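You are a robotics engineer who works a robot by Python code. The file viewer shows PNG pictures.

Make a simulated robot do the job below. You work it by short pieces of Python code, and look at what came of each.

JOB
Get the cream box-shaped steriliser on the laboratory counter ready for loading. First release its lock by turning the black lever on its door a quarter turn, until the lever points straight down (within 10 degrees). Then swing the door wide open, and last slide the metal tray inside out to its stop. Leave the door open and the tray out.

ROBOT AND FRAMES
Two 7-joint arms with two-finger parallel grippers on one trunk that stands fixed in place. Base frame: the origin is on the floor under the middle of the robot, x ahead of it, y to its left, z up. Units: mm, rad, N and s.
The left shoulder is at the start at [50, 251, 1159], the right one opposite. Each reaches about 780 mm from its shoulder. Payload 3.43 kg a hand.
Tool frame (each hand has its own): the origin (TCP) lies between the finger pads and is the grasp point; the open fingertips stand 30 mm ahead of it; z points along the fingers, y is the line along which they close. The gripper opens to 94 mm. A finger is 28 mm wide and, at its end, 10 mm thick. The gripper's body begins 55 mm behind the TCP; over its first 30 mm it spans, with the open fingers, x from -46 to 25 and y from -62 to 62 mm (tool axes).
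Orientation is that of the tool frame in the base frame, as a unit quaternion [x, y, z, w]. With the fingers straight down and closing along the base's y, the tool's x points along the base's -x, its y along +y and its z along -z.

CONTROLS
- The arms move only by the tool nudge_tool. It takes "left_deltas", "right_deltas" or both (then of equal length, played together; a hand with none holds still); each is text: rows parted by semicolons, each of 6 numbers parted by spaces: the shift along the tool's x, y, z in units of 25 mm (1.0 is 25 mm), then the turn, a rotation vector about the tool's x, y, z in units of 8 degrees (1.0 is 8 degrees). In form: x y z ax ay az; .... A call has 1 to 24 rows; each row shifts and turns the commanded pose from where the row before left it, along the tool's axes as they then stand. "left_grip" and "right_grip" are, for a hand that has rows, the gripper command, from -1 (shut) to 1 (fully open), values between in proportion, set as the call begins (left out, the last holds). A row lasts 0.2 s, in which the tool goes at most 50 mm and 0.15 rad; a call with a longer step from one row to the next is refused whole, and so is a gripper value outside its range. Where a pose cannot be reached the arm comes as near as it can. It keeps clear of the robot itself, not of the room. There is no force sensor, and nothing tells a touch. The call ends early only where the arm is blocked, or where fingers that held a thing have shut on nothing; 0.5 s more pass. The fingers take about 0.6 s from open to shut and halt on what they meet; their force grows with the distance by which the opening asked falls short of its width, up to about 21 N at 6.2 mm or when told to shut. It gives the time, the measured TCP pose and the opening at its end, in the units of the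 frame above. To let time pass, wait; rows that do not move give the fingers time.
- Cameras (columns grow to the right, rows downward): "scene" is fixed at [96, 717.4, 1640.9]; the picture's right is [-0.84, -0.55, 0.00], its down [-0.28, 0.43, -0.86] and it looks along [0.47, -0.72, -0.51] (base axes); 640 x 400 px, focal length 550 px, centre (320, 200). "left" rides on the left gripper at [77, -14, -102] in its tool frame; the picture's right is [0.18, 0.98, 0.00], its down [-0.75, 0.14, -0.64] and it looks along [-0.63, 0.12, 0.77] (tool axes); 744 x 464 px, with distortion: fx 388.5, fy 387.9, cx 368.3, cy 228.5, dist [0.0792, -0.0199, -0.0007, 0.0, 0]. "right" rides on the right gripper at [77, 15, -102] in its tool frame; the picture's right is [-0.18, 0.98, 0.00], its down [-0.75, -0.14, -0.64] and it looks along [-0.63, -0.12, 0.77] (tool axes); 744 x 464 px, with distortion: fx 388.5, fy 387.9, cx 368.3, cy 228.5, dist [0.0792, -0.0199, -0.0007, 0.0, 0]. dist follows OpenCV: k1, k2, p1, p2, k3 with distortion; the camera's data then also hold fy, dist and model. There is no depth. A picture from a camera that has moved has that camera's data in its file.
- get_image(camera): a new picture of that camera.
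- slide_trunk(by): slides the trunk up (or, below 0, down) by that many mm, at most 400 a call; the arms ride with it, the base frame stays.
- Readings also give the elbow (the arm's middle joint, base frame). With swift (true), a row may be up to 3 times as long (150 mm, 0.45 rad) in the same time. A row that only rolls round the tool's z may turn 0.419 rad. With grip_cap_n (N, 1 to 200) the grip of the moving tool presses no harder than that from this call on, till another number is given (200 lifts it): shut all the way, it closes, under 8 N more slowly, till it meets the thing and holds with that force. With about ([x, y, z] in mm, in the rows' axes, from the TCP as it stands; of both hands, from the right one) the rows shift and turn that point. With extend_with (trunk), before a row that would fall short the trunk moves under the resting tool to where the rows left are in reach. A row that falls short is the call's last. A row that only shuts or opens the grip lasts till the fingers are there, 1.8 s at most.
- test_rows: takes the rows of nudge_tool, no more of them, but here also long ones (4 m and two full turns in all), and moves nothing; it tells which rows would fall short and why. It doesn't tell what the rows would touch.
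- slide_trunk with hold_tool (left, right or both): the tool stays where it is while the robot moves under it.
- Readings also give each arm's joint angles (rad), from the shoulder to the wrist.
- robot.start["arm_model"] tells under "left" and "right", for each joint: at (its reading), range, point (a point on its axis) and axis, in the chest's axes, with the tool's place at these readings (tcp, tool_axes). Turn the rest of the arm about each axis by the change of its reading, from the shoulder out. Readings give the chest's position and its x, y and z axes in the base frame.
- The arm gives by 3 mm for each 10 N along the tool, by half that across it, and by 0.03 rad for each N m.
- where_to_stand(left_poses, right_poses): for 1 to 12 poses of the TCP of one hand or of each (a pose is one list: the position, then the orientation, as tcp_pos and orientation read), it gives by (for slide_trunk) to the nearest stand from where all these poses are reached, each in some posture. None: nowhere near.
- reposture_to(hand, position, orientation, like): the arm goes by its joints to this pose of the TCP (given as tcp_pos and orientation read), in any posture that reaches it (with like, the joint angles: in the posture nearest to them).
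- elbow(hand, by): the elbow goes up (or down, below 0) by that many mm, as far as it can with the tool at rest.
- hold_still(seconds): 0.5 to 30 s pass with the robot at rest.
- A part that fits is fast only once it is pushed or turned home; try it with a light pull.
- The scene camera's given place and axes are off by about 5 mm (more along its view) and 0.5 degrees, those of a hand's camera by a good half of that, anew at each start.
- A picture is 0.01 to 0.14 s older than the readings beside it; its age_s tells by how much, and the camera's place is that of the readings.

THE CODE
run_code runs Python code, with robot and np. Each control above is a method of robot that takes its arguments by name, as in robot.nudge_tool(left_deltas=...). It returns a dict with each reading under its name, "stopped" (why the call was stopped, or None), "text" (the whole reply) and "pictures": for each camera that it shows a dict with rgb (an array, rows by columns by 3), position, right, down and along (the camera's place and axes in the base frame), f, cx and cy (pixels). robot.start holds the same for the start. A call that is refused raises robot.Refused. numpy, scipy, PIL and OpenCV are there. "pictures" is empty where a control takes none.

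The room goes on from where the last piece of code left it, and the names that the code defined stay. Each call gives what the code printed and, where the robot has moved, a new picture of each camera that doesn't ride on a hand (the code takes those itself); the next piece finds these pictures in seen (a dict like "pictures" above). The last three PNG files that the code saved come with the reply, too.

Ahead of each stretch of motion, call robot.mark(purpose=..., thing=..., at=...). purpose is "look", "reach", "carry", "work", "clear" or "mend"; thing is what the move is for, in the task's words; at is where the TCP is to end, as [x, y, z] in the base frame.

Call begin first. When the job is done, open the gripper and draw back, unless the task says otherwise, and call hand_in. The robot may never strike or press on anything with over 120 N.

Request:
begin()

```text
The code runs in /workdir/runs/start0.
time_s: 0.0
left_tcp_pos: [342.7, 212.1, 1365.2]
left_orientation: [0.0, 1.0, 0.0, 0.0]
left_width: 94.1
left_joint angles: [2.833, 0.461, -2.152, 1.278, -0.567, 2.011, -2.433]
left_elbow: [144.6, 367.9, 1417.2]
right_tcp_pos: [389.5, -108.8, 1333.4]
right_orientation: [0.0, 1.0, 0.002, -0.001]
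right_width: 94.0
right_joint angles: [2.48, 0.265, -1.731, 1.121, -0.785, 2.011, -2.175]
right_elbow: [233.8, -312.6, 1385.8]
trunk travel left (down, up): [-375.0, 57.0]
chest position: [0.1, 1.6, 1159.3]
chest axes: [[1.0, 0.0004, 0.0], [-0.0004, 1.0, 0.0], [0.0, 0.0, 1.0]]
at 0 s; pictures: scene
```

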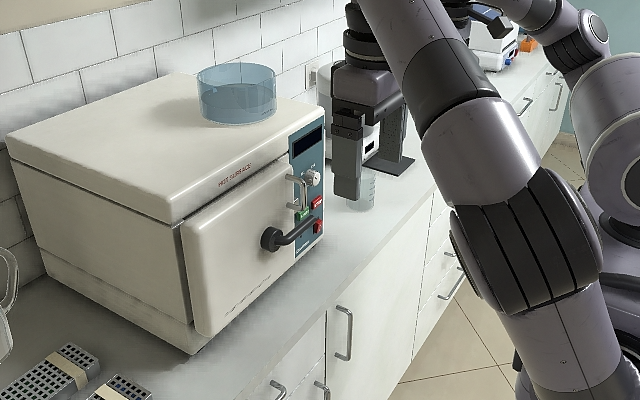

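```python
from PIL import Image
import json
print({k:v for k,v in robot.start.items() if k not in('pictures','text')})
P={}
for c in ['scene','left','right']:
    r=robot.get_image(camera=c)
    p=r['pictures'][c]; P[c]=p
    print(c,{k:v for k,v in p.items() if k!='rgb'})
    im=Image.fromarray(p['rgb'])
    if c=='scene': im=im.resize((1600,1000),Image.LANCZOS)
    im.save(c+'0.png')
```

```text
{'stopped': None, 'time_s': 0.0, 'left_tcp_pos': [342.7, 212.1, 1365.2], 'left_orientation': [0.0, 1.0, 0.0, 0.0], 'left_width': 94.1, 'left_joint angles': [2.833, 0.461, -2.152, 1.278, -0.567, 2.011, -2.433], 'left_elbow': [144.6, 367.9, 1417.2], 'right_tcp_pos': [389.5, -108.8, 1333.4], 'right_orientation': [0.0, 1.0, 0.002, -0.001], 'right_width': 94.0, 'right_joint angles': [2.48, 0.265, -1.731, 1.121, -0.785, 2.011, -2.175], 'right_elbow': [233.8, -312.6, 1385.8], 'trunk travel left (down, up)': [-375.0, 57.0], 'chest position': [0.1, 1.6, 1159.3], 'chest axes': [[1.0, 0.0004, 0.0], [-0.0004, 1.0, 0.0], [0.0, 0.0, 1.0]], 'arm_model': {'left': {'at': [2.83232, 0.46024, -2.15182, 1.27758, -0.56793, 2.00992, -2.43334], 'range': [[-1.15192, 2.96706], [-0.40143, 2.56563], [-2.56563, 2.56563], [0.03491, 2.51327], [-2.86234, 2.86234], [-2.00713, 2.00713], [-3.00197, 3.00197]], 'point': [[50.0, 186.7, 0.0], [50.0, 251.1, 0.0], [74.4, 290.8, 76.2], [143.9, 368.4, 257.7], [208.8, 326.9, 312.2], [343.4, 211.7, 395.4], [343.5, 211.7, 340.4]], 'axis': [[0.0, -1.0, 0.0], [-0.9525, 0.0, 0.3044], [-0.2727, -0.4442, -0.8534], [0.722, 0.4918, -0.4867], [-0.6875, 0.5886, -0.4253], [0.6502, 0.7597, 0.0002], [-0.0003, -0.0001, 1.0]], 'slides': [False, False, False, False, False, False, False], 'tcp': [343.5, 211.7, 205.4], 'tool_axes': [[-1.0, -0.0004, -0.0003], [-0.0004, 1.0, 0.0001], [0.0003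, 0.0001, -1.0]]}, 'right': {'at': [2.47959, 0.26564, -1.73154, 1.12137, -0.78557, 2.00992, -2.17538], 'range': [[-1.15192, 2.96706], [-0.40143, 2.56563], [-2.56563, 2.56563], [0.03491, 2.51327], [-2.86234, 2.86234], [-2.00713, 2.00713], [-3.00197, 3.00197]], 'point': [[50.0, -186.7, 0.0], [50.0, -251.1, 0.0], [103.0, -274.6, 67.9], [232.2, -310.2, 228.6], [287.9, -254.7, 280.7], [388.7, -109.0, 364.2], [388.7, -109.0, 309.2]], 'axis': [[0.0, -1.0, 0.0], [0.7888, 0.0, -0.6147], [0.5931, -0.2626, 0.7611], [-0.7528, 0.1544, 0.6399], [0.5149, 0.7438, 0.4263], [-0.8223, 0.5691, 0.0002], [0.0006, 0.0011, -1.0]], 'slides': [False, False, False, False, False, False, False], 'tcp': [388.8, -108.8, 174.2], 'tool_axes': [[-1.0, 0.0009, -0.0006], [0.0009, 1.0, 0.0011], [0.0006, 0.0011, -1.0]]}}}
scene {'position': array([  96. ,  717.4, 1640.9]), 'right': array([-0.837 , -0.5472,  0.    ]), 'down': array([-0.2811,  0.43  , -0.8579]), 'along': array([ 0.4694, -0.7181, -0.5138]), 'f': 549.5, 'cx': 320.0, 'cy': 200.0, 'age_s': 0.051}
left {'position': array([ 267.9,  197.9, 1465.1]), 'right': array([-1.867e-01,  9.825e-01,  6.000e-04]), 'down': array([0.7542, 0.1429, 0.6409]), 'along': array([ 0.6295,  0.1202, -0.7676]), 'f': 388.5, 'cx': 368.3, 'cy': 228.5, 'fy': 387.9, 'dist': array([ 0.0792, -0.0199, -0.0007,  0.    ,  0.    ]), 'model': 'radial', 'age_s': 0.02}
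right {'position': array([ 312.9,  -93.3, 1434.7]), 'right': array([0.1841, 0.9829, 0.0021]), 'down': array([ 0.7528, -0.1424,  0.6428]), 'along': array([ 0.6321, -0.1168, -0.7661]), 'f': 388.5, 'cx': 368.3, 'cy': 228.5, 'fy': 387.9, 'dist': array([ 0.0792, -0.0199, -0.0007,  0.    ,  0.    ]), 'model': 'radial', 'age_s': 0.022}
at 0 s; pictures: scene0.png, left0.png, right0.png
```

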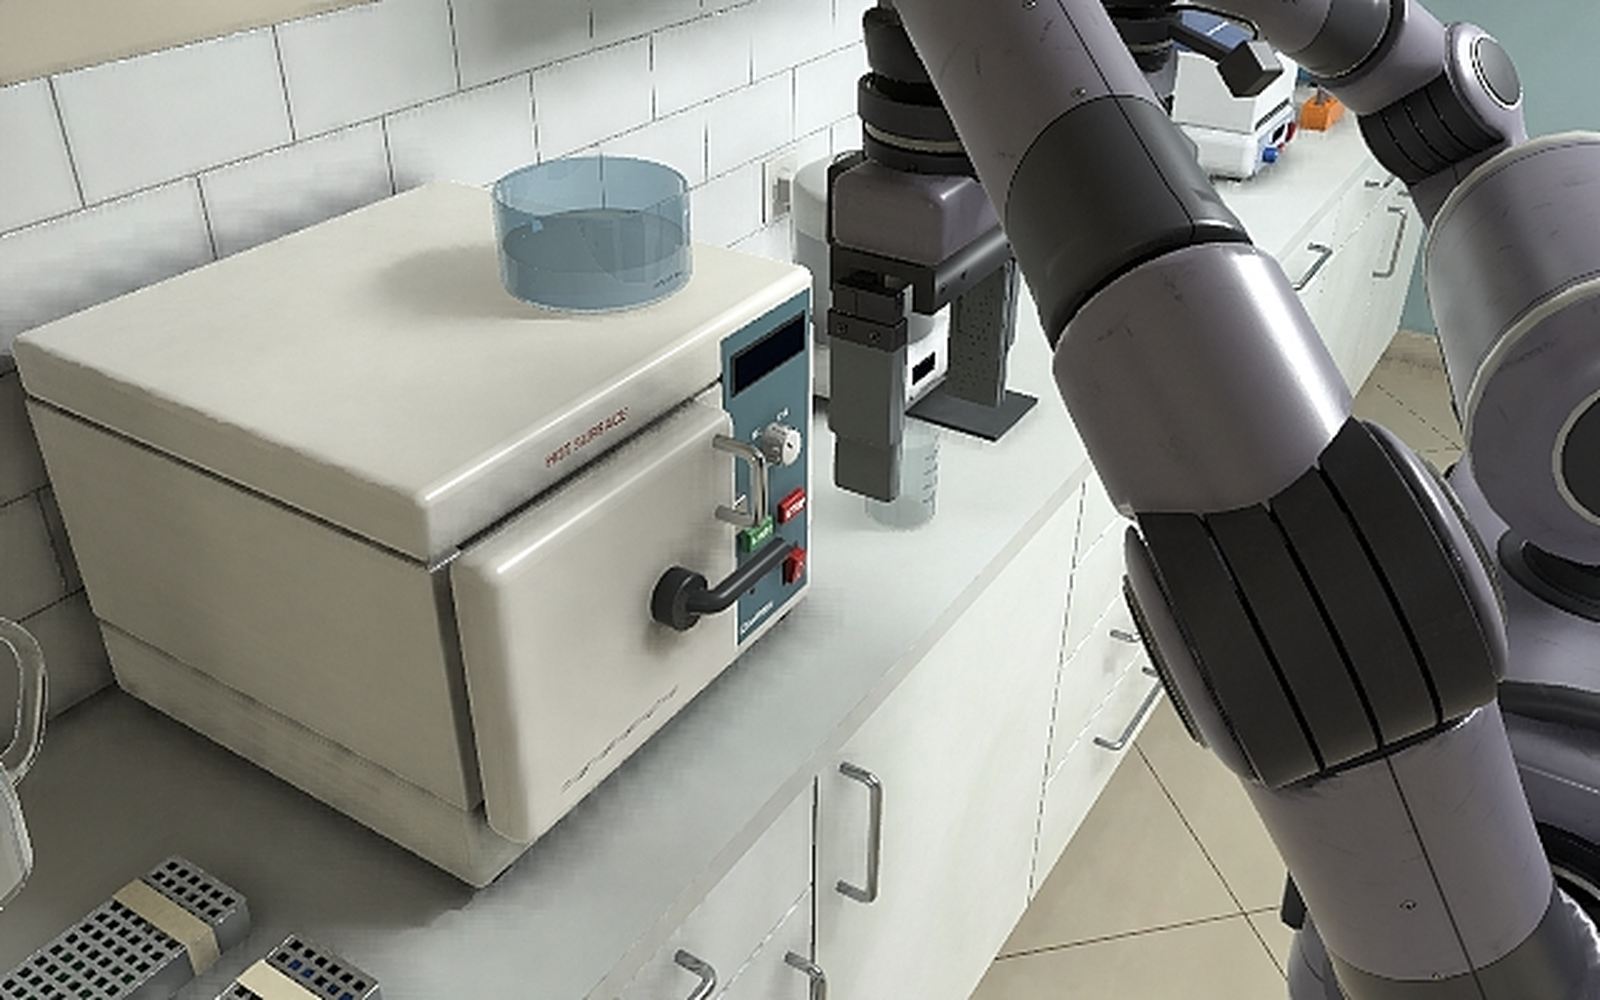

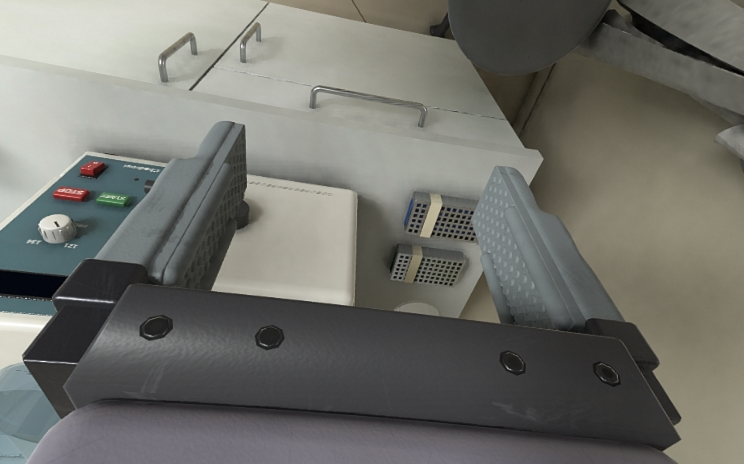

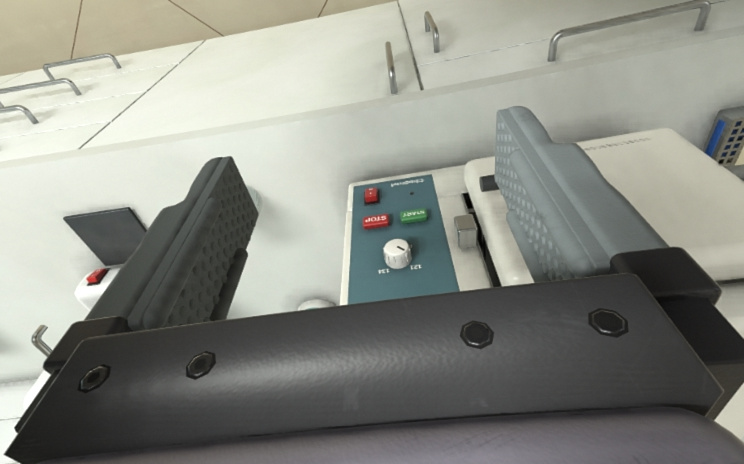

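```python
import cv2
from scipy.spatial.transform import Rotation as R
def ray(p,uv):
    u,v=uv
    if 'dist' in p:
        K=np.array([[p['f'],0,p['cx']],[0,p['fy'],p['cy']],[0,0,1]])
        x,y=cv2.undistortPoints(np.array([[[u,v]]],float),K,np.array(p['dist'],float))[0,0]
    else:
        x,y=(u-p['cx'])/p['f'],(v-p['cy'])/p['f']
    d=np.array(p['right'])*x+np.array(p['down'])*y+np.array(p['along'])
    return np.array(p['position'],float),d/np.linalg.norm(d)
def proj(p,X):
    d=np.array(X,float)-p['position']
    x,y,z=d@p['right'],d@p['down'],d@p['along']
    x/=z;y/=z
    if 'dist' in p:
        k1,k2,p1,p2,k3=p['dist']; r2=x*x+y*y
        s=1+k1*r2+k2*r2*r2+k3*r2**3
        x,y=x*s+2*p1*x*y+p2*(r2+2*x*x),y*s+p1*(r2+2*y*y)+2*p2*x*y
        return np.array([p['cx']+p['f']*x,p['cy']+p['fy']*y])
    return np.array([p['cx']+p['f']*x,p['cy']+p['f']*y])
def tri(*obs):
    A=np.zeros((3,3));b=np.zeros(3);rs=[]
    for p,uv in obs:
        o,d=ray(p,uv);M=np.eye(3)-np.outer(d,d);A+=M;b+=M@o;rs.append((o,M))
    X=np.linalg.solve(A,b)
    return X.round(1),[round(float(np.linalg.norm(M@(X-o))),1) for o,M in rs]
def onplane(p,uv,n,c):
    o,d=ray(p,uv);n=np.array(n,float)
    return (o+d*(c-o@n)/(d@n)).round(1)
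def crop(p,box,name,s=8):
    x0,y0,x1,y1=box
    im=cv2.resize(p['rgb'][y0:y1,x0:x1],None,fx=s,fy=s,interpolation=cv2.INTER_CUBIC)
    im=np.ascontiguousarray(im)
    st=10 if s>=6 else (20 if s>=3 else 50)
    for x in range((x0//st+1)*st,x1,st):
        X=int((x-x0+0.5)*s); cv2.line(im,(X,0),(X,8),(255,255,0),1); cv2.putText(im,str(x),(X-12,20),0,0.4,(255,0,0),1)
    for y in range((y0//st+1)*st,y1,st):
        Y=int((y-y0+0.5)*s); cv2.line(im,(0,Y),(8,Y),(255,255,0),1); cv2.putText(im,str(y),(10,Y+4),0,0.4,(255,0,0),1)
    Image.fromarray(im).save(name)
crop(P['scene'],(240,130,350,280),'a.png',8)
crop(P['right'],(330,110,560,310),'b.png',5)
crop(P['left'],(10,130,380,330),'c.png',4)
```

```text
at 0 s; pictures: a.png, b.png, c.png
```

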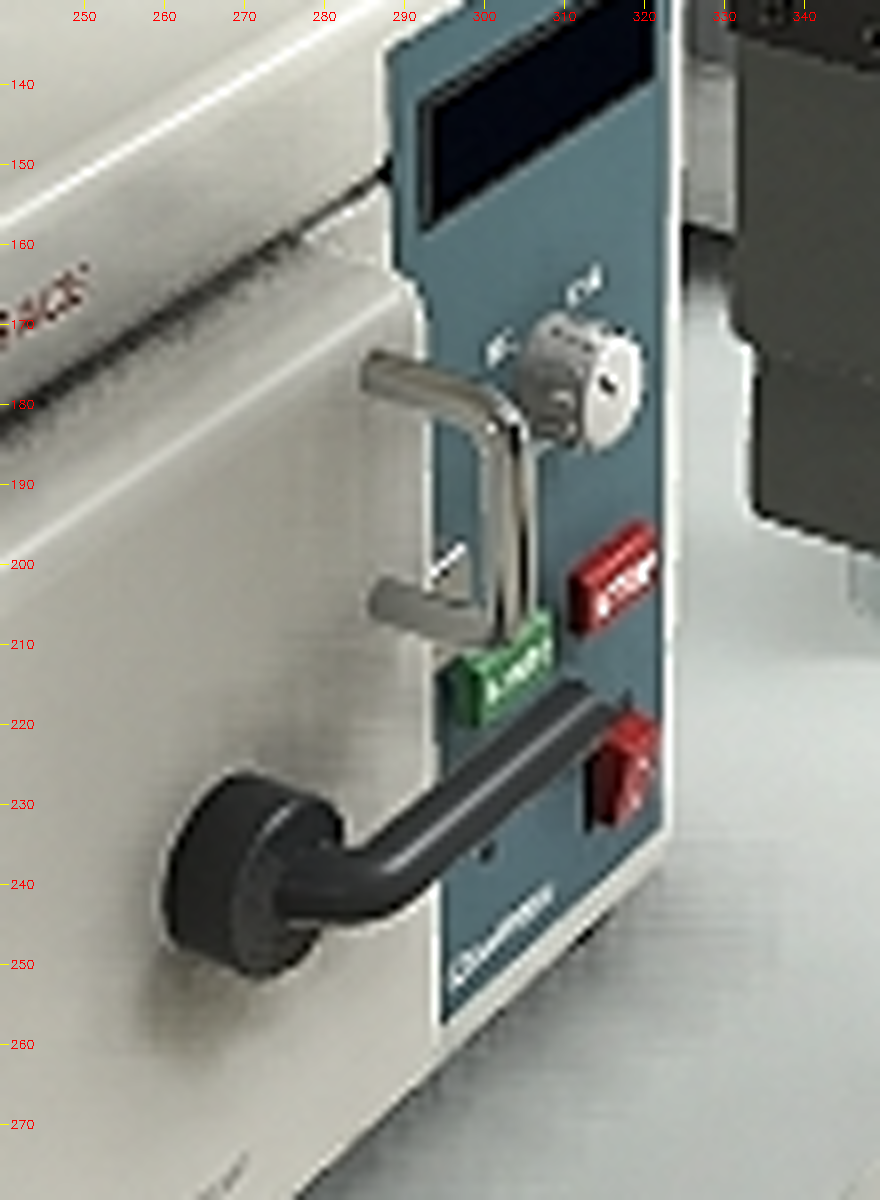

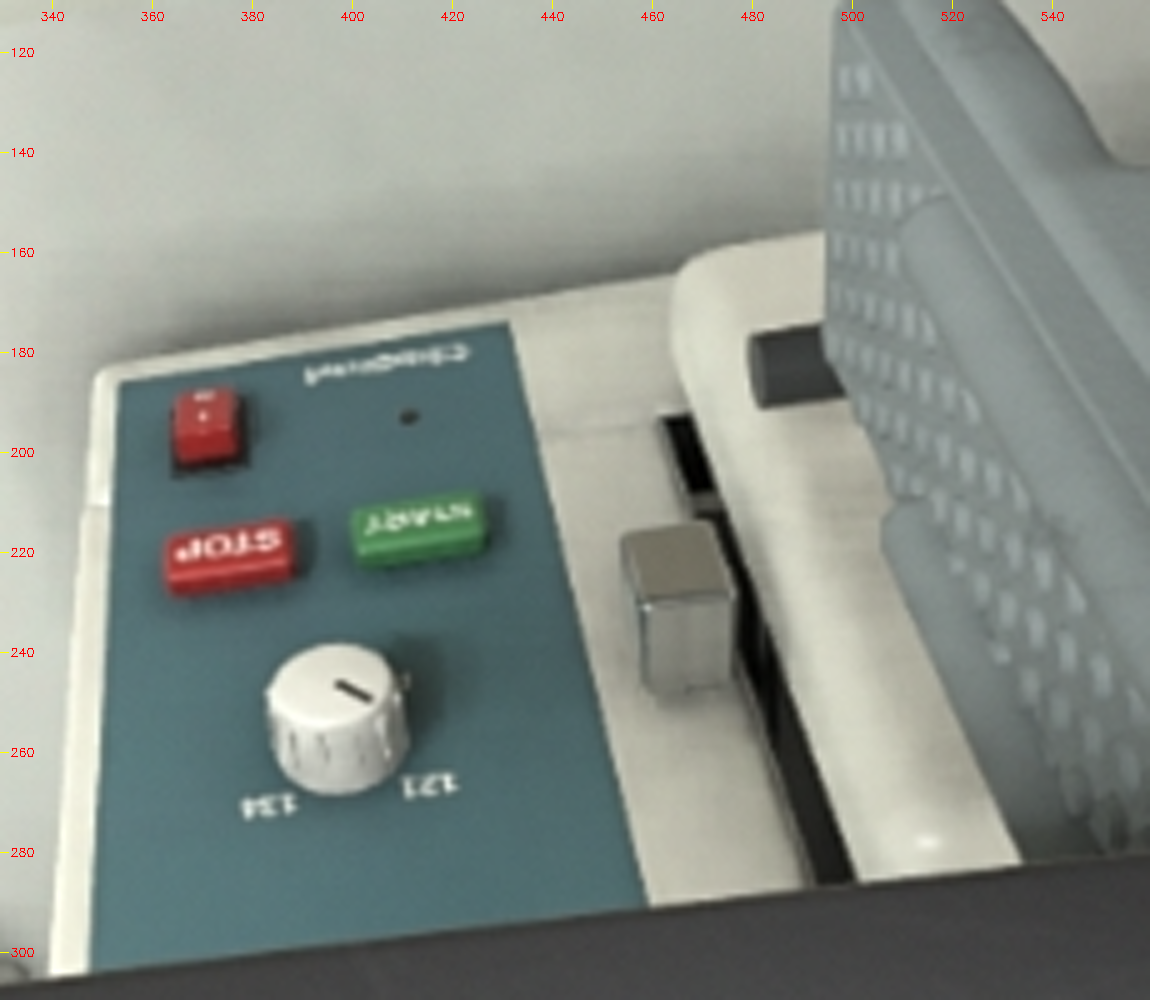

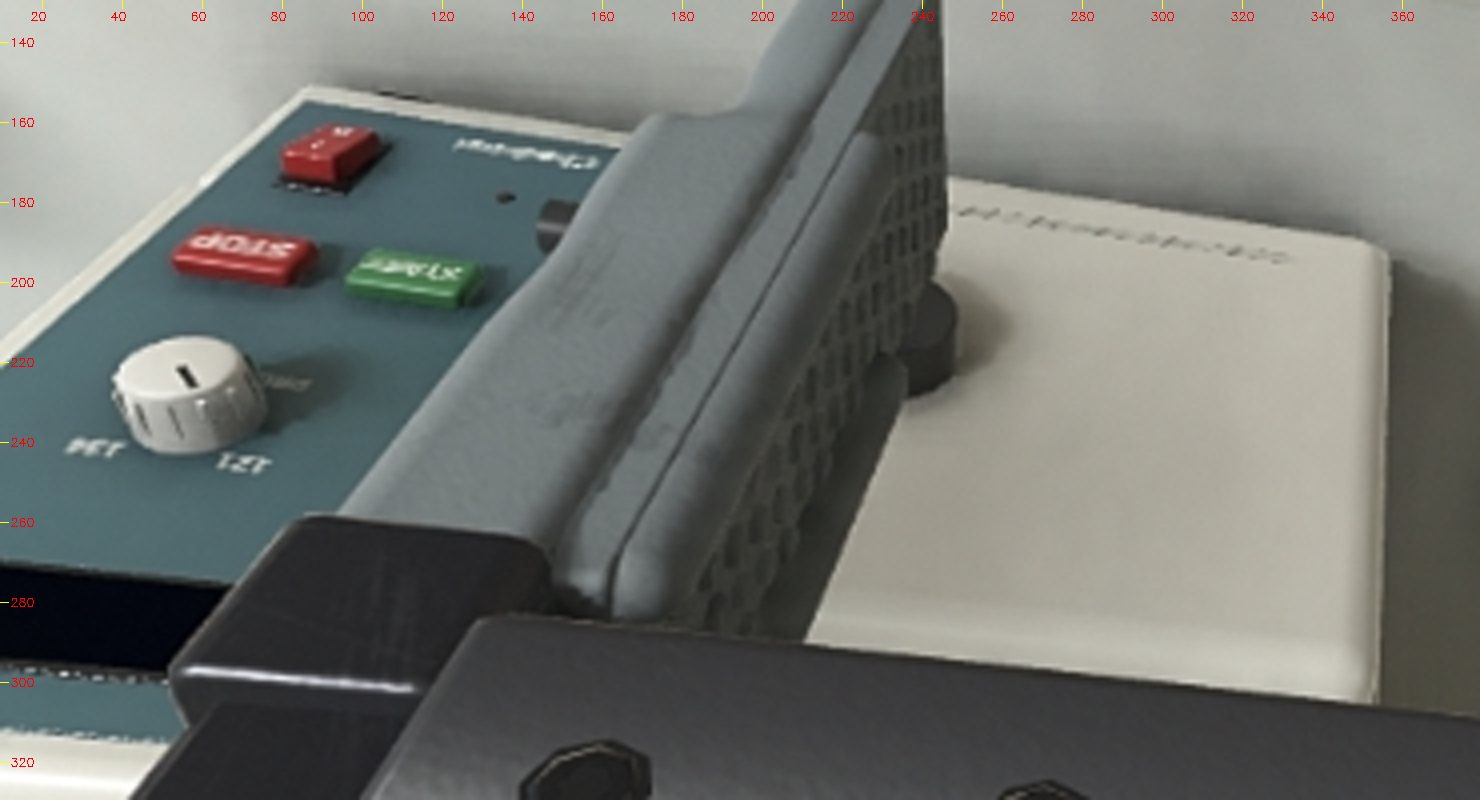

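```python
S,L,Rr=P['scene'],P['left'],P['right']
print('led',tri((S,(300.3,235.8)),(L,(135.7,178.8)),(Rr,(411.2,192.8))))
print('led LR',tri((L,(135.7,178.8)),(Rr,(411.2,192.8))))
print('panel BR',tri((S,(322.3,232.5)),(L,(86.5,154.5)),(Rr,(353.2,185.8))))
print('panel BL',tri((S,(294.6,257.6)),(Rr,(431.3,173.8))))
print('dial c',tri((S,(316,178.5)),(L,(54.7,221)),(Rr,(396.5,246.2))))
print('121',tri((S,(302,173)),(L,(70.5,245.3)),(Rr,(415.5,266.7))))
print('134',tri((S,(312.5,165.2)),(L,(33,241.3)),(Rr,(383.3,270.7))))
print('lever tip',tri((S,(313.5,217.5)),(L,(145,186)),(Rr,(480.5,183.6))))
print('lever tip LR',tri((L,(145,186)),(Rr,(480.5,183.6))))
crop(P['scene'],(150,190,260,370),'a.png',6)
crop(P['right'],(560,90,744,280),'b.png',5)
```

```text
led (array([665.1, -89.7, 949.3]), [11.5, 4.1, 7.4])
led LR (array([660.9, -90.4, 945.4]), [1.6, 1.6])
panel BR (array([ 665.8, -180.4,  905.1]), [12.3, 4.2, 8.4])
panel BL (array([658.8, -54.6, 917.5]), [8.4, 8.4])
dial c (array([ 644. , -118. , 1085.3]), [10.4, 4.0, 6.4])
121 (array([ 667. ,  -99. , 1100.6]), [9.5, 4.1, 5.4])
134 (array([ 667.6, -139.2, 1100.6]), [10.0, 4.0, 6.0])
lever tip (array([ 580.5,  -13.4, 1069.9]), [9.0, 3.0, 6.1])
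lever tip LR (array([ 576.3,  -13.8, 1068. ]), [1.6, 1.6])
at 0 s; pictures: a.png, b.png
```

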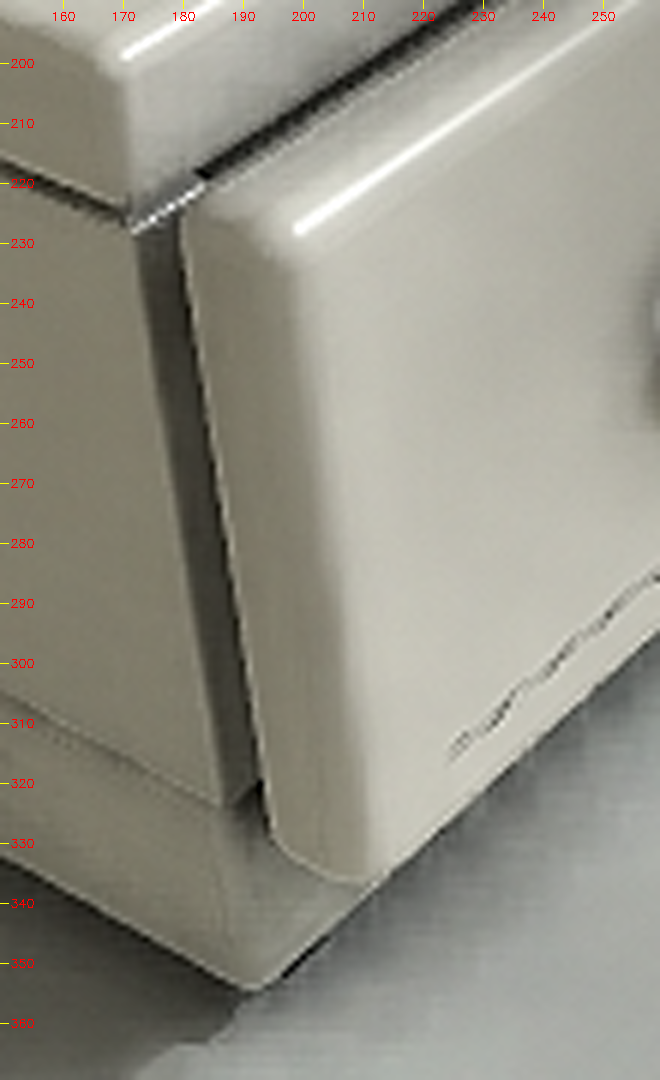

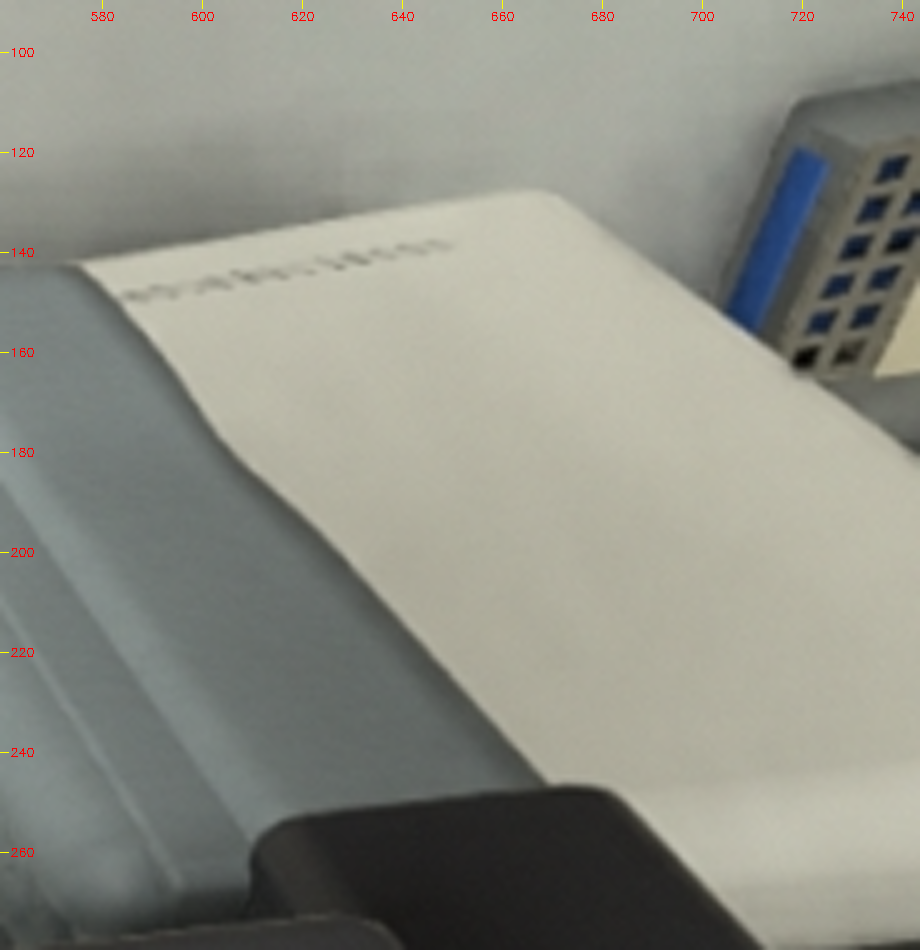

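```python
from scipy.optimize import least_squares
F=[((300.3,235.8),(135.7,178.8),(411.2,192.8)),((322.3,232.5),(86.5,154.5),(353.2,185.8)),((316,178.5),(54.7,221),(396.5,246.2)),((302,173),(70.5,245.3),(415.5,266.7)),((312.5,165.2),(33,241.3),(383.3,270.7)),((313.5,217.5),(145,186),(480.5,183.6)),((224.5,315),(332,194),(649.5,138.3))]
XS=[]
for s,l,r in F:
    X,e=tri((L,l),(Rr,r));XS.append(X);print(X,e,proj(S,X)-s)
def adj(p,x):
    q=dict(p);Q=R.from_rotvec(x[:3])
    for k in('right','down','along'): q[k]=Q.apply(p[k])
    q['position']=p['position']+x[3:]
    return q
sol=least_squares(lambda x:np.concatenate([proj(adj(S,x),X)-f[0] for X,f in zip(XS,F)]+[x[:3]/0.01,x[3:]/6]),np.zeros(6))
print(sol.x,sol.fun.round(1))
SX=sol.x;S2=adj(S,SX)
for x in (620,625,630):
    print(x,'hub base',onplane(S2,(268.5,237.7),[1,0,0],x),'handle feet',onplane(S2,(286,176),[1,0,0],x),onplane(S2,(287,204.2),[1,0,0],x),'door TL',onplane(S2,(199,229),[1,0,0],x),'BL',onplane(S2,(211,336.5),[1,0,0],x),'TR',onplane(S2,(291,165),[1,0,0],x))
print('body TL',onplane(S2,(170,199),[1,0,0],662),'BL',onplane(S2,(192,354),[1,0,0],662),'TR',onplane(S2,(324,107),[1,0,0],662),'door rear TL',onplane(S2,(181,224),[1,0,0],660))
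print('lever bend',onplane(S2,(286,241),[1,0,0],576))
```

```text
[660.9 -90.4 945.4] [1.6, 1.6] [5.62971316 5.56217838]
[ 664.5 -183.   896.1] [2.2, 2.2] [4.84984164 6.49873035]
[ 639.9 -118.2 1082. ] [1.2, 1.2] [4.95999974 5.76405932]
[ 662.8  -98.8 1098. ] [0.6, 0.6] [4.50094256 5.36243282]
[ 663.5 -139.  1097.7] [1.0, 1.0] [4.48112062 5.55314346]
[ 576.3  -13.8 1068. ] [1.6, 1.6] [5.50160763 4.62053916]
[608.9 207.2 980.4] [0.1, 0.1] [8.34826202 2.90120767]
[ 6.43341493e-03  1.28375239e-02 -1.56102650e-03  1.20292338e+00
 -1.09105864e+01 -2.00841581e+00] [ 0.3  0.5 -0.2  1.4 -0.1  0.4 -0.7 -0.1 -0.5  0.  -0.  -0.3  1.3 -1.5
  0.6  1.3 -0.2  0.2 -1.8 -0.3]
620 hub base [ 620.    68.8 1052.4] handle feet [ 620.    10.2 1154.4] [ 620.     9.7 1093.9] door TL [ 620.   232.1 1165.7] BL [620.  236.9 944.9] TR [ 620.    -5.8 1169.8]
625 hub base [ 625.    62.7 1046.8] handle feet [ 625.     3.6 1149.7] [ 625.     3.  1088.7] door TL [ 625.   227.6 1161.1] BL [625.  232.4 938.2] TR [ 625.   -12.6 1165.3]
630 hub base [ 630.    56.6 1041.2] handle feet [ 630.    -3.1 1145.1] [ 630.    -3.7 1083.5] door TL [ 630.   223.1 1156.6] BL [630.  227.9 931.6] TR [ 630.   -19.4 1160.8]
body TL [ 662.   242.7 1209.8] BL [662.  248.7 887.9] TR [ 662.  -181.  1213.5] door rear TL [ 660.   231.  1159.1]
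lever bend [ 576.    74.4 1066. ]
at 0 s; pictures: none, as the robot has not moved
```

```python
def hdir(p,a,b):
    n=np.cross(ray(p,a)[1],ray(p,b)[1]);d=np.cross(n,[0,0,1]);d/=np.linalg.norm(d)
    if d[1]<0:d=-d
    return round(float(np.degrees(np.arctan2(-d[0],d[1]))),2)
print('R panel bottom',hdir(Rr,(353.2,185.8),(431.3,173.8)),'R body bottom',hdir(Rr,(351,183),(463,164.5)),'R door bottom',hdir(Rr,(480,157.6),(660,128.2)))
print('L body bottom',hdir(L,(87,151),(164,162.3)),'L door bottom',hdir(L,(247,173.3),(348,189)))
print('S top',hdir(S2,(170.5,198.7),(286,130.5)),'S door top',hdir(S2,(199,228),(289.5,166)),'S side',hdir(S2,(47,275),(190,354)))
print('counter edge L',hdir(L,(0,59),(540,151)),'R',hdir(Rr,(0,162),(744,32)))
AM=robot.start['arm_model']
def fk(h,q,chest=np.array([0.1,1.6,1159.3]),all=False):
    m=AM[h];Rm=np.eye(3);t=np.zeros(3);pts=[]
    for i in range(7):
        p=np.array(m['point'][i]);a=np.array(m['axis'][i]);a=a/np.linalg.norm(a)
        pts.append(Rm@p+t+chest)
        Ri=R.from_rotvec(a*(q[i]-m['at'][i])).as_matrix()
        t=t+Rm@(p-Ri@p);Rm=Rm@Ri
    pos=Rm@np.array(m['tcp'])+t+chest;Ro=Rm@np.array(m['tool_axes']).T
    return (pos,Ro,np.array(pts)) if all else (pos,Ro)
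for h in('left','right'):
    print(fk(h,np.zeros(7),all=True))
```

```text
R panel bottom -0.41 R body bottom 0.22 R door bottom -0.48
L body bottom 1.21 L door bottom 0.29
S top 0.24 S door top 0.66 S side -88.98
counter edge L 0.93 R -0.53
(array([ 49.97801816, 252.75115091, 383.70652258]), array([[-1.00000012e+00,  4.01124794e-05,  4.15210689e-05],
       [ 4.00826818e-05,  1.00000008e+00,  4.71936815e-06],
       [-4.14808828e-05,  4.84103383e-06, -1.00000005e+00]]), array([[  50.1       ,  188.3       , 1159.3       ],
       [  50.1       ,  252.7       , 1159.3       ],
       [  50.04987418,  252.73101077, 1069.98098452],
       [  69.9948553 ,  252.73311508,  861.66281987],
       [  50.02202092,  252.81514431,  769.43706881],
       [  50.07765317,  252.81384705,  573.70654768],
       [  50.01291875,  252.76399597,  518.70651746]]))
(array([  50.08283065, -249.65648563,  383.70364319]), array([[-1.00000057e+00,  1.53153381e-04, -2.01486358e-05],
       [ 1.52494237e-04,  1.00000100e+00, -4.74998638e-05],
       [ 1.91513889e-05, -4.80429594e-05, -1.00000078e+00]]), array([[  50.1       , -185.1       , 1159.3       ],
       [  50.1       , -249.5       , 1159.3       ],
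       [  50.03361255, -249.56272308, 1070.01589358],
       [  70.07700465, -249.65357226,  861.73064644],
       [  50.01388124, -249.63703878,  769.56437926],
       [  49.99916933, -249.70626501,  573.70377834],
       [  50.06658922, -249.70158729,  518.70381986]]))
at 0 s; pictures: none, as the robot has not moved
```

```python
from scipy.spatial.transform import Slerp
print('counter edge',onplane(L,(300,111),[0,0,1],880),onplane(Rr,(300,110),[0,0,1],880),onplane(S2,(330,300),[0,0,1],880))
print('beaker',onplane(S2,(361,204),[0,0,1],880),'racks',onplane(L,(415,192),[0,0,1],905),onplane(L,(405,232),[0,0,1],905),onplane(L,(400,245),[0,0,1],905),onplane(L,(465,262),[0,0,1],905))
for x in (608,612): print(x,'hub base',onplane(S2,(268.5,237.7),[1,0,0],x),'handle feet',onplane(S2,(286,176),[1,0,0],x),onplane(S2,(287,204.2),[1,0,0],x))
print('handle bar',onplane(S2,(303.3,195),[0,1,0],24))
def Rz_x(z,x):
    z=np.array(z,float);z/=np.linalg.norm(z);x=np.array(x,float);x=x-z*(x@z);x/=np.linalg.norm(x)
    return R.from_matrix(np.c_[x,np.cross(z,x),z])
CMD={h:(np.array(robot.start[h+'_tcp_pos']),R.from_quat(robot.start[h+'_orientation'])) for h in('left','right')}
def rows(h,poses):
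    p,Q=CMD[h];out=[]
    for p2,Q2 in poses:
        d=Q.inv().apply(np.array(p2)-p)/25;w=np.degrees((Q.inv()*Q2).as_rotvec())/8
        out.append(' '.join('%.4f'%v for v in np.r_[d,w]));p,Q=np.array(p2,float),Q2
    return '; '.join(out)
def ease(n,a=0.25):
    t=np.arange(1,n+1)/n;v=1/(1-a)
    return np.where(t<a,v*t*t/(2*a),np.where(t>1-a,1-v*(1-t)**2/(2*a),v*(t-a/2)))
def bez(pts,s):
    pts=[np.array(p,float) for p in pts]
    while len(pts)>1: pts=[a*(1-s)+b*s for a,b in zip(pts,pts[1:])]
    return pts[0]
def path(h,p1,Q1,n,via=(),start=None):
    p0,Q0=start or CMD[h];w=(Q0.inv()*Q1).as_rotvec()
    return [(bez([p0,*via,p1],s),Q0*R.from_rotvec(w*s)) for s in ease(n)]
LAST=robot.start
def show(r):
    print('stopped',r['stopped'],'t',r['time_s'],'chest',r['chest position'])
    for h in('left','right'):
        e=np.array(r[h+'_tcp_pos'])-CMD[h][0];w=(R.from_quat(r[h+'_orientation'])*CMD[h][1].inv()).as_rotvec()
        print(h,r[h+'_tcp_pos'],'err',e.round(1),np.degrees(w).round(1),'w',r[h+'_width'],'q',r[h+'_joint angles'],'elb',r[h+'_elbow'])
def go(left=None,right=None,**kw):
    global LAST
    a={}
    if left:a['left_deltas']=rows('left',left)
    if right:a['right_deltas']=rows('right',right)
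    r=robot.nudge_tool(**a,**kw)
    if left:CMD['left']=(np.array(left[-1][0],float),left[-1][1])
    if right:CMD['right']=(np.array(right[-1][0],float),right[-1][1])
    LAST=r;show(r);return r
QL0=Rz_x([1,0,0],[0,1,0])
pp=path('right',[490,0,1067],QL0,20,via=[[400,-40,1120]])
print(robot.test_rows(right_deltas=rows('right',pp))['text'])
hub=np.array([570,80,1066.])
arc=[(hub+R.from_rotvec([a,0,0]).apply([0,-80,0]),R.from_rotvec([a,0,0])*QL0) for a in np.radians([0,30,60,90])]
t=robot.test_rows(right_deltas=rows('right',pp+arc));print(t)
```

```text
counter edge [533.5 140.8 880. ] [ 527.9 -234.7  880. ] [536.7 -15.4 880. ]
beaker [ 665.6 -371.7  880. ] racks [630.8 349.9 905. ] [722.8 355.4 905. ] [756.9 354.1 905. ] [777.5 493.3 905. ]
608 hub base [ 608.    83.5 1065.9] handle feet [ 608.    26.2 1165.5] [ 608.    25.7 1106.4]
612 hub base [ 612.    78.6 1061.4] handle feet [ 612.    20.9 1161.8] [ 612.    20.3 1102.3]
handle bar [ 572.7   24.  1137. ]
every row is in reach
{'stopped': None, 'text': 'every row is in reach', 'every row is in reach': '', 'pictures': {}}
at 0 s; pictures: scene
```

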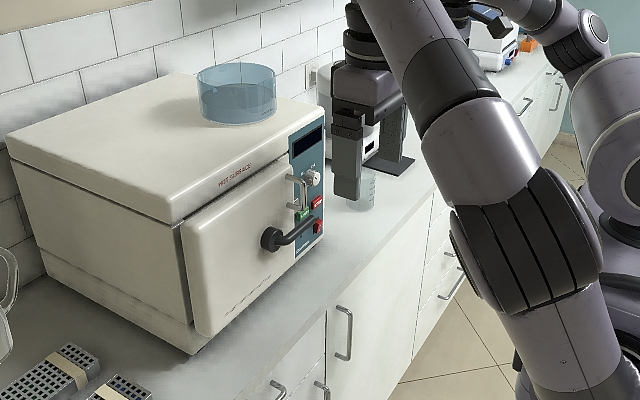

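```python
def sim(h,poses,q0=None,chest=None,every=5):
    q=np.array(q0 if q0 is not None else LAST[h+'_joint angles'],float);rg=np.array(AM[h]['range'])
    ch=np.array(chest if chest is not None else LAST['chest position'])
    for i,(p,Q) in enumerate(poses):
        qp=np.clip(q,rg[:,0]+1e-4,rg[:,1]-1e-4)
        def f(x):
            a,b=fk(h,x,ch);return np.r_[(a-p),300*(R.from_matrix(b)*Q.inv()).as_rotvec(),3*(x-qp)]
        s=least_squares(f,qp,bounds=(rg[:,0],rg[:,1]));q=s.x
        if i%every==every-1 or i==len(poses)-1:
            pts=fk(h,q,ch,True)[2];print(i,np.round(p),q.round(2),'elb',pts[3].round(),'err',round(np.linalg.norm(s.fun[:6]),1))
    return q
q=sim('right',pp);q=sim('right',arc,q,every=1)
def yaw(d):return R.from_rotvec([0,0,np.radians(d)])
tr=[(np.array([450,0,1000.]),arc[-1][1]),(np.array([520,125,1010.]),QL0),(np.array([670,125,1010.]),QL0),(np.array([450,125,1010.]),QL0)]
sim('right',tr,q,every=1)
print(robot.test_rows(right_deltas=rows('right',pp[1::2]+arc+tr))['text'])
hinge=np.array([655,240,1136.])
for nm,QH in(('cam below',Rz_x([1,0,0],[0,0,-1])),):
    lp=path('left',[490,24,1136],QH,16,via=[[400,100,1180]])
    da=[(hinge+yaw(-a).apply([-85,-216,0]),yaw(-a*0.7)*QH) for a in range(0,121,20)]
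    q=sim('left',lp);sim('left',da,q,every=1)
    print(robot.test_rows(left_deltas=rows('left',lp+da))['text'])
```

```text
4 [ 395.  -87. 1267.] [ 2.47  0.47 -1.76  1.59 -0.89  1.53 -1.82] elb [ 224. -367. 1372.] err 0.0
9 [ 420.  -47. 1160.] [ 2.43  0.53 -1.95  2.18 -1.76  0.91 -0.68] elb [ 230. -384. 1356.] err 0.0
14 [ 462.  -14. 1089.] [ 1.99  0.22 -2.04  2.18 -2.76  1.52  0.34] elb [ 322. -296. 1272.] err 0.0
19 [ 490.    0. 1067.] [ 1.89 -0.02 -2.17  1.94 -2.86  1.76  0.68] elb [ 336. -227. 1242.] err 0.0
0 [ 570.    0. 1066.] [ 1.9  -0.04 -2.26  1.66 -2.86  1.48  0.69] elb [ 335. -223. 1244.] err 0.0
1 [ 570.   11. 1026.] [ 1.83 -0.13 -2.34  1.58 -2.86  1.49  1.3 ] elb [ 337. -196. 1222.] err 0.0
2 [570.  40. 997.] [ 1.73 -0.23 -2.36  1.43 -2.86  1.48  1.82] elb [ 335. -168. 1192.] err 0.0
3 [570.  80. 986.] [ 1.64 -0.33 -2.32  1.26 -2.86  1.45  2.28] elb [ 327. -140. 1166.] err 0.0
0 [ 450.    0. 1000.] [ 1.78 -0.16 -2.31  1.95 -2.86  1.91  2.43] elb [ 338. -186. 1206.] err 0.0
1 [ 520.  125. 1010.] [ 1.64 -0.4  -2.18  1.3  -2.86  1.6   0.59] elb [ 318. -118. 1165.] err 0.2
2 [ 670.  125. 1010.] [ 1.55 -0.4  -2.25  0.74 -2.86  1.04  0.5 ] elb [ 318. -119. 1141.] err 29.1
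3 [ 450.  125. 1010.] [ 1.64 -0.4  -2.12  1.53 -2.86  1.83  0.59] elb [ 317. -118. 1167.] err 5.4
right hand would fall short: row 16, 17, 18 (row 16: the arm would meet the robot's body; short by 39.0 mm and 0.419 rad; the last pose is in reach with the trunk moved by -300.0 mm; with extend_with the robot looks for a place from which the rows are in reach)
4 [ 373.  158. 1281.] [ 2.89  0.52 -2.16  1.78 -0.81  1.43 -2.18] elb [ 127.  385. 1415.] err 0.0
9 [ 434.   79. 1181.] [ 2.84  0.16 -2.29  2.19 -1.81  0.9  -1.11] elb [ 151.  287. 1438.] err 0.0
14 [ 488.   26. 1137.] [ 2.51 -0.24 -2.41  2.06 -2.42  1.37 -0.49] elb [ 230.  168. 1382.] err 0.0
15 [ 490.   24. 1136.] [ 2.5  -0.26 -2.42  2.04 -2.43  1.38 -0.48] elb [ 232.  165. 1379.] err 0.0
0 [ 570.   24. 1136.] [ 2.37 -0.24 -2.55  1.77 -2.52  1.2  -0.55] elb [ 261.  171. 1354.] err 0.0
1 [ 501.   66. 1136.] [ 2.5  -0.03 -2.57  2.19 -2.86  1.28 -0.4 ] elb [ 241.  232. 1388.] err 9.7
2 [ 451.  129. 1136.] [ 0.44  0.49 -0.4   2.45 -2.86  1.   -2.68] elb [179. 386. 926.] err 1.0
3 [ 425.  206. 1136.] [ 0.15  1.01 -0.03  2.4  -2.03  0.49 -3.  ] elb [  93.  505. 1006.] err 0.2
4 [ 428.  286. 1136.] [-0.01  1.87 -0.27  2.07 -2.44 -0.65 -2.24] elb [  70.  539. 1241.] err 0.1
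5 [ 457.  361. 1136.] [-0.53  2.04  0.02  1.55 -2.5  -1.28 -2.09] elb [ 135.  518. 1265.] err 0.1
6 [ 510.  422. 1136.] [-1.15  2.39  0.02  0.73 -2.08 -1.99 -2.  ] elb [ 258.  455. 1230.] err 5.9
left hand would fall short: row 18, 19, 20, 21, 22, 23 (row 18: joint 3, 5 at its end (1 is at the shoulder); short by 10.0 mm and 0.035 rad; another posture of the arm reaches the last pose; with extend_with the robot looks for a place from which the rows are in reach)
at 0 s; pictures: scene
```

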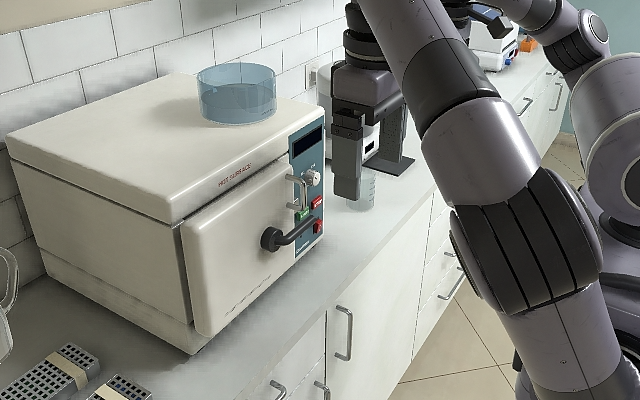

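```python
def iks(h,p,Q,n=60,chest=None,seed=0):
    rg=np.array(AM[h]['range']);rs=np.random.RandomState(seed);out=[]
    ch=np.array(chest if chest is not None else LAST['chest position'])
    for k in range(n):
        x0=rg[:,0]+(rg[:,1]-rg[:,0])*rs.rand(7)
        def f(x):
            a,b=fk(h,x,ch);return np.r_[(a-p),300*(R.from_matrix(b)*Q.inv()).as_rotvec()]
        s=least_squares(f,x0,bounds=(rg[:,0],rg[:,1]),max_nfev=40)
        if np.linalg.norm(s.fun)<0.5: out.append(s.x)
    return out
W=np.array([430,70,1085.]);q0=np.array(LAST['left_joint angles'])
for nm,Q in(('cam left',QL0),('cam right',Rz_x([1,0,0],[0,-1,0]))):
    print(nm)
    so=iks('left',W,Q,40)
    for q in sorted(so,key=lambda q:q[0]):
        tp=np.array([fk('left',q0+(q-q0)*s)[0] for s in np.linspace(0,1,21)])
        print(q.round(2),'elb',fk('left',q,all=True)[2][3].round(),'len',round(np.linalg.norm(np.diff(tp,axis=0),axis=1).sum()),'max x',tp[:,0].max().round())
```

```text
cam left
[-0.03 -0.29 -0.68  2.31 -0.89 -0.93 -1.25] elb [ 58. 154. 878.] len 1090 max x 430.0
[-0.03 -0.29 -0.68  2.31  2.25  0.93  1.89] elb [ 58. 155. 877.] len 757 max x 433.0
[-0.02 -0.29 -0.68  2.31 -0.89 -0.94 -1.25] elb [ 59. 156. 877.] len 1086 max x 430.0
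[ 0.03 -0.22 -0.71  2.31 -0.89 -1.   -1.18] elb [ 75. 174. 873.] len 1044 max x 430.0
[ 0.11 -0.14 -0.75  2.31 -0.89 -1.09 -1.1 ] elb [ 97. 198. 870.] len 989 max x 430.0
[ 0.22 -0.03 -0.82  2.31 -0.86 -1.22 -0.98] elb [129. 231. 872.] len 913 max x 431.0
[ 0.33  0.07 -0.89  2.31 -0.84 -1.33 -0.88] elb [158. 257. 881.] len 851 max x 432.0
[ 0.51  0.2  -1.02  2.31  2.37  1.5   2.42] elb [204. 295. 907.] len 635 max x 437.0
[ 0.61  0.25 -1.1   2.31 -0.72 -1.58 -0.63] elb [226. 310. 926.] len 720 max x 437.0
[ 0.65  0.27 -1.13  2.31 -0.7  -1.6  -0.6 ] elb [234. 315. 933.] len 706 max x 438.0
[ 0.68  0.28 -1.15  2.31 -0.69 -1.62 -0.58] elb [239. 318. 938.] len 698 max x 439.0
[ 0.89  0.35 -1.32  2.31 -0.58 -1.75 -0.4 ] elb [275. 338. 983.] len 638 max x 446.0
[ 0.92  0.36 -1.34  2.31 -0.57 -1.77 -0.38] elb [279. 339. 989.] len 632 max x 447.0
[ 1.69  0.29 -1.97  2.31 -0.   -1.99  0.38] elb [ 339.  321. 1186.] len 569 max x 483.0
[ 2.51 -0.4  -2.5   2.31 -2.41  1.56 -1.72] elb [ 221.  125. 1368.] len 374 max x 464.0
cam right
[-0.11 -0.39 -0.65  2.31 -0.87 -0.83  1.78] elb [ 36. 128. 889.] len 1152 max x 430.0
[-0.1  -0.38 -0.65  2.31 -0.87 -0.84  1.79] elb [ 38. 130. 888.] len 1147 max x 430.0
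[-0.1  -0.38 -0.65  2.31 -0.87 -0.84  1.79] elb [ 38. 130. 888.] len 1147 max x 430.0
[-0.08 -0.36 -0.66  2.31 -0.88 -0.86  1.82] elb [ 43. 137. 885.] len 1131 max x 430.0
[-0.07 -0.35 -0.66  2.31 -0.88 -0.88  1.83] elb [ 46. 140. 883.] len 1124 max x 430.0
[-0.06 -0.34 -0.66  2.31  2.26  0.89 -1.3 ] elb [ 48. 143. 882.] len 771 max x 433.0
[ 0.05 -0.2  -0.72  2.31  2.25  1.03 -1.16] elb [ 80. 180. 871.] len 731 max x 434.0
[ 0.1  -0.15 -0.74  2.31 -0.89 -1.08  2.04] elb [ 94. 195. 870.] len 995 max x 430.0
[ 0.35  0.08 -0.9   2.31  2.31  1.35 -0.86] elb [164. 262. 884.] len 657 max x 436.0
[ 0.36  0.09 -0.91  2.31  2.32  1.36 -0.85] elb [167. 265. 885.] len 655 max x 436.0
[ 0.5   0.19 -1.01  2.31  2.37  1.48 -0.73] elb [201. 292. 905.] len 636 max x 437.0
[ 0.7   0.29 -1.17  2.31 -0.68 -1.64  2.58] elb [243. 321. 942.] len 690 max x 440.0
[ 0.8   0.33 -1.24  2.31 -0.63 -1.7   2.66] elb [260. 331. 962.] len 661 max x 443.0
[ 0.94  0.36 -1.35  2.31 -0.56 -1.78  2.78] elb [282. 340. 994.] len 627 max x 448.0
[ 1.5   0.35 -1.82  2.31 -0.16 -1.97 -2.97] elb [ 335.  338. 1135.] len 570 max x 476.0
[ 1.53  0.35 -1.85  2.31 -0.14 -1.98 -2.94] elb [ 336.  336. 1143.] len 569 max x 478.0
[ 1.68  0.3  -1.96  2.31 -0.02 -1.99 -2.78] elb [ 339.  323. 1182.] len 569 max x 482.0
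[ 2.04  0.09 -2.24  2.31 -2.81  1.92  0.82] elb [ 321.  264. 1283.] len 433 max x 482.0
at 0 s; pictures: none, as the robot has not moved
```

```python
def lin(a,b,n):
    w=(a[1].inv()*b[1]).as_rotvec()
    return [(np.array(a[0])*(1-s)+np.array(b[0])*s,a[1]*R.from_rotvec(w*s)) for s in np.arange(1,n+1)/n]
QU=Rz_x([1,0,0],[0,0,1])
arc=[(hub+R.from_rotvec([a,0,0]).apply([0,-80,0]),R.from_rotvec([a,0,0])*QL0) for a in np.radians(np.linspace(0,90,11))]
da=[(hinge+yaw(-a).apply([-85,-216,0]),yaw(-min(a,70))*QU) for a in np.linspace(0,120,31)]
seq=lin((W,QL0),arc[0],5)+arc[1:]+lin(arc[-1],([510,60,1050],QU),5)+lin(([510,60,1050],QU),da[0],5)+da[1:]
b=(da[-1][0]-60*da[-1][1].apply([0,0,1]),da[-1][1])
c=(np.array([370,380,1100.]),yaw(-50)*QU);d=(np.array([400,200,1050.]),yaw(-20)*QU);e=(np.array([670,125,1010.]),QL0);f_=(np.array([450,125,1010.]),QL0)
seq+=lin(da[-1],b,5)+lin(b,c,5)+lin(c,d,5)+lin(d,e,10)+lin(e,f_,5)
for qq in([0.51,0.2,-1.02,2.31,2.37,1.5,2.42],[0.61,0.25,-1.1,2.31,-0.72,-1.58,-0.63]):
    print(qq);sim('left',seq,qq)
```

```text
[0.51, 0.2, -1.02, 2.31, 2.37, 1.5, 2.42]
4 [ 570.    0. 1066.] [ 0.74 -0.01 -0.95  1.65  2.44  1.19  2.62] elb [259. 234. 948.] err 0.0
9 [ 570.   23. 1009.] [ 0.81  0.17 -1.17  1.64  2.47  1.23  2.12] elb [269. 285. 960.] err 0.0
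14 [570.  80. 986.] [ 0.92  0.4  -1.37  1.73  2.55  1.27  1.55] elb [277. 350. 992.] err 0.0
19 [ 510.   60. 1050.] [ 0.96  0.37 -1.34  2.    2.63  1.51  1.36] elb [ 286.  342. 1000.] err 0.0
24 [ 570.   24. 1136.] [ 1.17  0.2  -1.21  1.77  2.83  1.44  1.24] elb [ 324.  294. 1049.] err 0.0
29 [ 501.   66. 1136.] [ 0.68  0.32 -0.82  2.2   2.86  1.11  0.81] elb [240. 333. 944.] err 23.0
34 [ 451.  129. 1136.] [ 2.35  0.88 -2.57  2.37  2.51  0.75  2.47] elb [ 203.  475. 1287.] err 0.0
39 [ 425.  206. 1136.] [ 0.69  1.41 -0.72  2.19  2.86 -0.33  1.75] elb [ 101.  544. 1122.] err 0.1
44 [ 428.  286. 1136.] [ 0.28  1.36 -0.21  1.88  2.86 -0.88  1.74] elb [  87.  543. 1101.] err 0.0
49 [ 457.  361. 1136.] [ 0.46  1.27 -0.27  1.55  2.78 -1.18  1.78] elb [ 108.  536. 1085.] err 0.0
54 [ 510.  422. 1136.] [ 0.87  1.06 -0.43  1.05  2.58 -1.49  1.82] elb [ 179.  508. 1075.] err 0.0
59 [ 490.  478. 1136.] [ 0.95  1.08 -0.43  0.83  2.57 -1.69  1.78] elb [ 180.  512. 1088.] err 0.0
64 [ 370.  380. 1100.] [-0.52  0.91  0.79  2.03  2.41 -0.97  2.03] elb [ -23.  497. 1004.] err 0.0
69 [ 400.  200. 1050.] [-0.23  0.13  0.03  2.51  0.54 -0.73  2.86] elb [  3. 291. 867.] err 14.2
74 [ 535.  162. 1030.] [ 0.09 -0.4   0.11  2.02  0.59 -0.58  3.  ] elb [ 94. 138. 887.] err 21.6
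79 [ 670.  125. 1010.] [ 0.57 -0.07 -0.34  1.4   2.46  0.54  2.31] elb [225. 224. 919.] err 0.2
84 [ 450.  125. 1010.] [-0.07  0.03 -0.54  2.25  2.33  0.79  2.2 ] elb [ 47. 250. 861.] err 0.0
[0.61, 0.25, -1.1, 2.31, -0.72, -1.58, -0.63]
4 [ 570.    0. 1066.] [ 0.81  0.04 -1.03  1.65 -0.65 -1.25 -0.44] elb [274. 248. 962.] err 0.0
9 [ 570.   23. 1009.] [ 0.89  0.2  -1.27  1.64 -0.62 -1.29 -0.94] elb [283. 294. 978.] err 0.0
14 [570.  80. 986.] [ 1.02  0.41 -1.49  1.73 -0.54 -1.31 -1.51] elb [ 290.  353. 1013.] err 0.0
19 [ 510.   60. 1050.] [ 1.06  0.39 -1.45  2.   -0.46 -1.56 -1.69] elb [ 299.  347. 1024.] err 0.0
24 [ 570.   24. 1136.] [ 1.25  0.23 -1.3   1.77 -0.25 -1.47 -1.81] elb [ 331.  301. 1073.] err 0.0
29 [ 501.   66. 1136.] [ 1.2   0.62 -1.27  2.21 -0.1  -1.18 -1.83] elb [ 288.  411. 1073.] err 0.0
34 [ 451.  129. 1136.] [ 1.17  1.12 -1.23  2.37  0.05 -0.53 -1.78] elb [ 187.  513. 1108.] err 0.0
39 [ 425.  206. 1136.] [ 1.26  1.46 -1.33  2.19  0.04  0.32 -1.68] elb [ 102.  546. 1148.] err 0.0
44 [ 428.  286. 1136.] [ 1.27  1.51 -1.33  1.88  0.01  0.86 -1.64] elb [  87.  549. 1153.] err 0.0
49 [ 457.  361. 1136.] [ 1.28  1.45 -1.33  1.55 -0.01  1.13 -1.62] elb [ 104.  546. 1148.] err 0.0
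54 [ 510.  422. 1136.] [ 1.35  1.23 -1.32  1.05 -0.08  1.41 -1.57] elb [ 166.  527. 1138.] err 0.0
59 [ 490.  478. 1136.] [ 1.36  1.23 -1.32  0.84 -0.09  1.62 -1.58] elb [ 167.  526. 1140.] err 0.0
64 [ 370.  380. 1100.] [ 1.27  1.92 -1.56  2.03  0.27  0.79 -1.99] elb [ -28.  540. 1184.] err 0.0
69 [ 400.  200. 1050.] [ 1.78  1.15 -2.43  2.51 -0.76 -1.14 -1.07] elb [ 184.  519. 1172.] err 14.3
74 [ 535.  162. 1030.] [ 1.51  0.77 -2.03  2.06 -0.52 -1.25 -0.32] elb [ 275.  447. 1137.] err 0.0
79 [ 670.  125. 1010.] [ 1.32  0.41 -1.7   1.41 -0.35 -1.05  0.3 ] elb [ 322.  353. 1087.] err 0.0
84 [ 450.  125. 1010.] [ 1.19  0.61 -1.81  2.25 -0.51 -1.72  0.14] elb [ 285.  408. 1061.] err 0.0
at 0 s; pictures: none, as the robot has not moved
```

```python
W=np.array([445,65,1080.])
qt=sim('left',[(W,QL0)],[0.89,0.35,-1.32,2.31,-0.58,-1.75,-0.4])
for s in np.linspace(0,1,11):
    p,Ro,pts=fk('left',q0+(qt-q0)*s,all=True)
    print(p.round(),Ro[:,2].round(2),'elb',pts[3].round(),'wr',pts[5].round())
```

```text
0 [ 445.   65. 1080.] [ 0.9   0.35 -1.31  2.25 -0.57 -1.71 -0.38] elb [277. 336. 985.] err 0.0
[ 343.  214. 1365.] [-0. -0. -1.] elb [ 144.  370. 1417.] wr [ 343.  214. 1555.]
[ 402.  139. 1300.] [ 0.05 -0.21 -0.98] elb [ 191.  366. 1396.] wr [ 392.  179. 1485.]
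[ 433.   61. 1243.] [ 0.07 -0.45 -0.89] elb [ 234.  363. 1367.] wr [ 421.  147. 1412.]
[ 443.  -11. 1203.] [ 0.06 -0.69 -0.72] elb [ 271.  359. 1330.] wr [ 431.  119. 1340.]
[ 440.  -70. 1182.] [ 0.07 -0.87 -0.48] elb [ 300.  355. 1286.] wr [ 426.   96. 1274.]
[ 435. -106. 1179.] [ 0.14 -0.97 -0.2 ] elb [ 320.  352. 1238.] wr [ 409.   78. 1217.]
[ 436. -117. 1183.] [ 0.28 -0.96  0.07] elb [ 331.  349. 1186.] wr [ 383.   65. 1170.]
[ 445. -100. 1183.] [ 0.49 -0.83  0.26] elb [ 332.  345. 1133.] wr [ 351.   57. 1133.]
[ 456.  -60. 1169.] [ 0.73 -0.6   0.32] elb [ 323.  342. 1080.] wr [ 318.   55. 1107.]
[ 461.   -2. 1134.] [ 0.92 -0.31  0.23] elb [ 305.  339. 1030.] wr [ 285.   58. 1090.]
[ 445.   65. 1080.] [ 1.  0. -0.] elb [277. 336. 985.] wr [ 255.   65. 1080.]
at 0 s; pictures: none, as the robot has not moved
```

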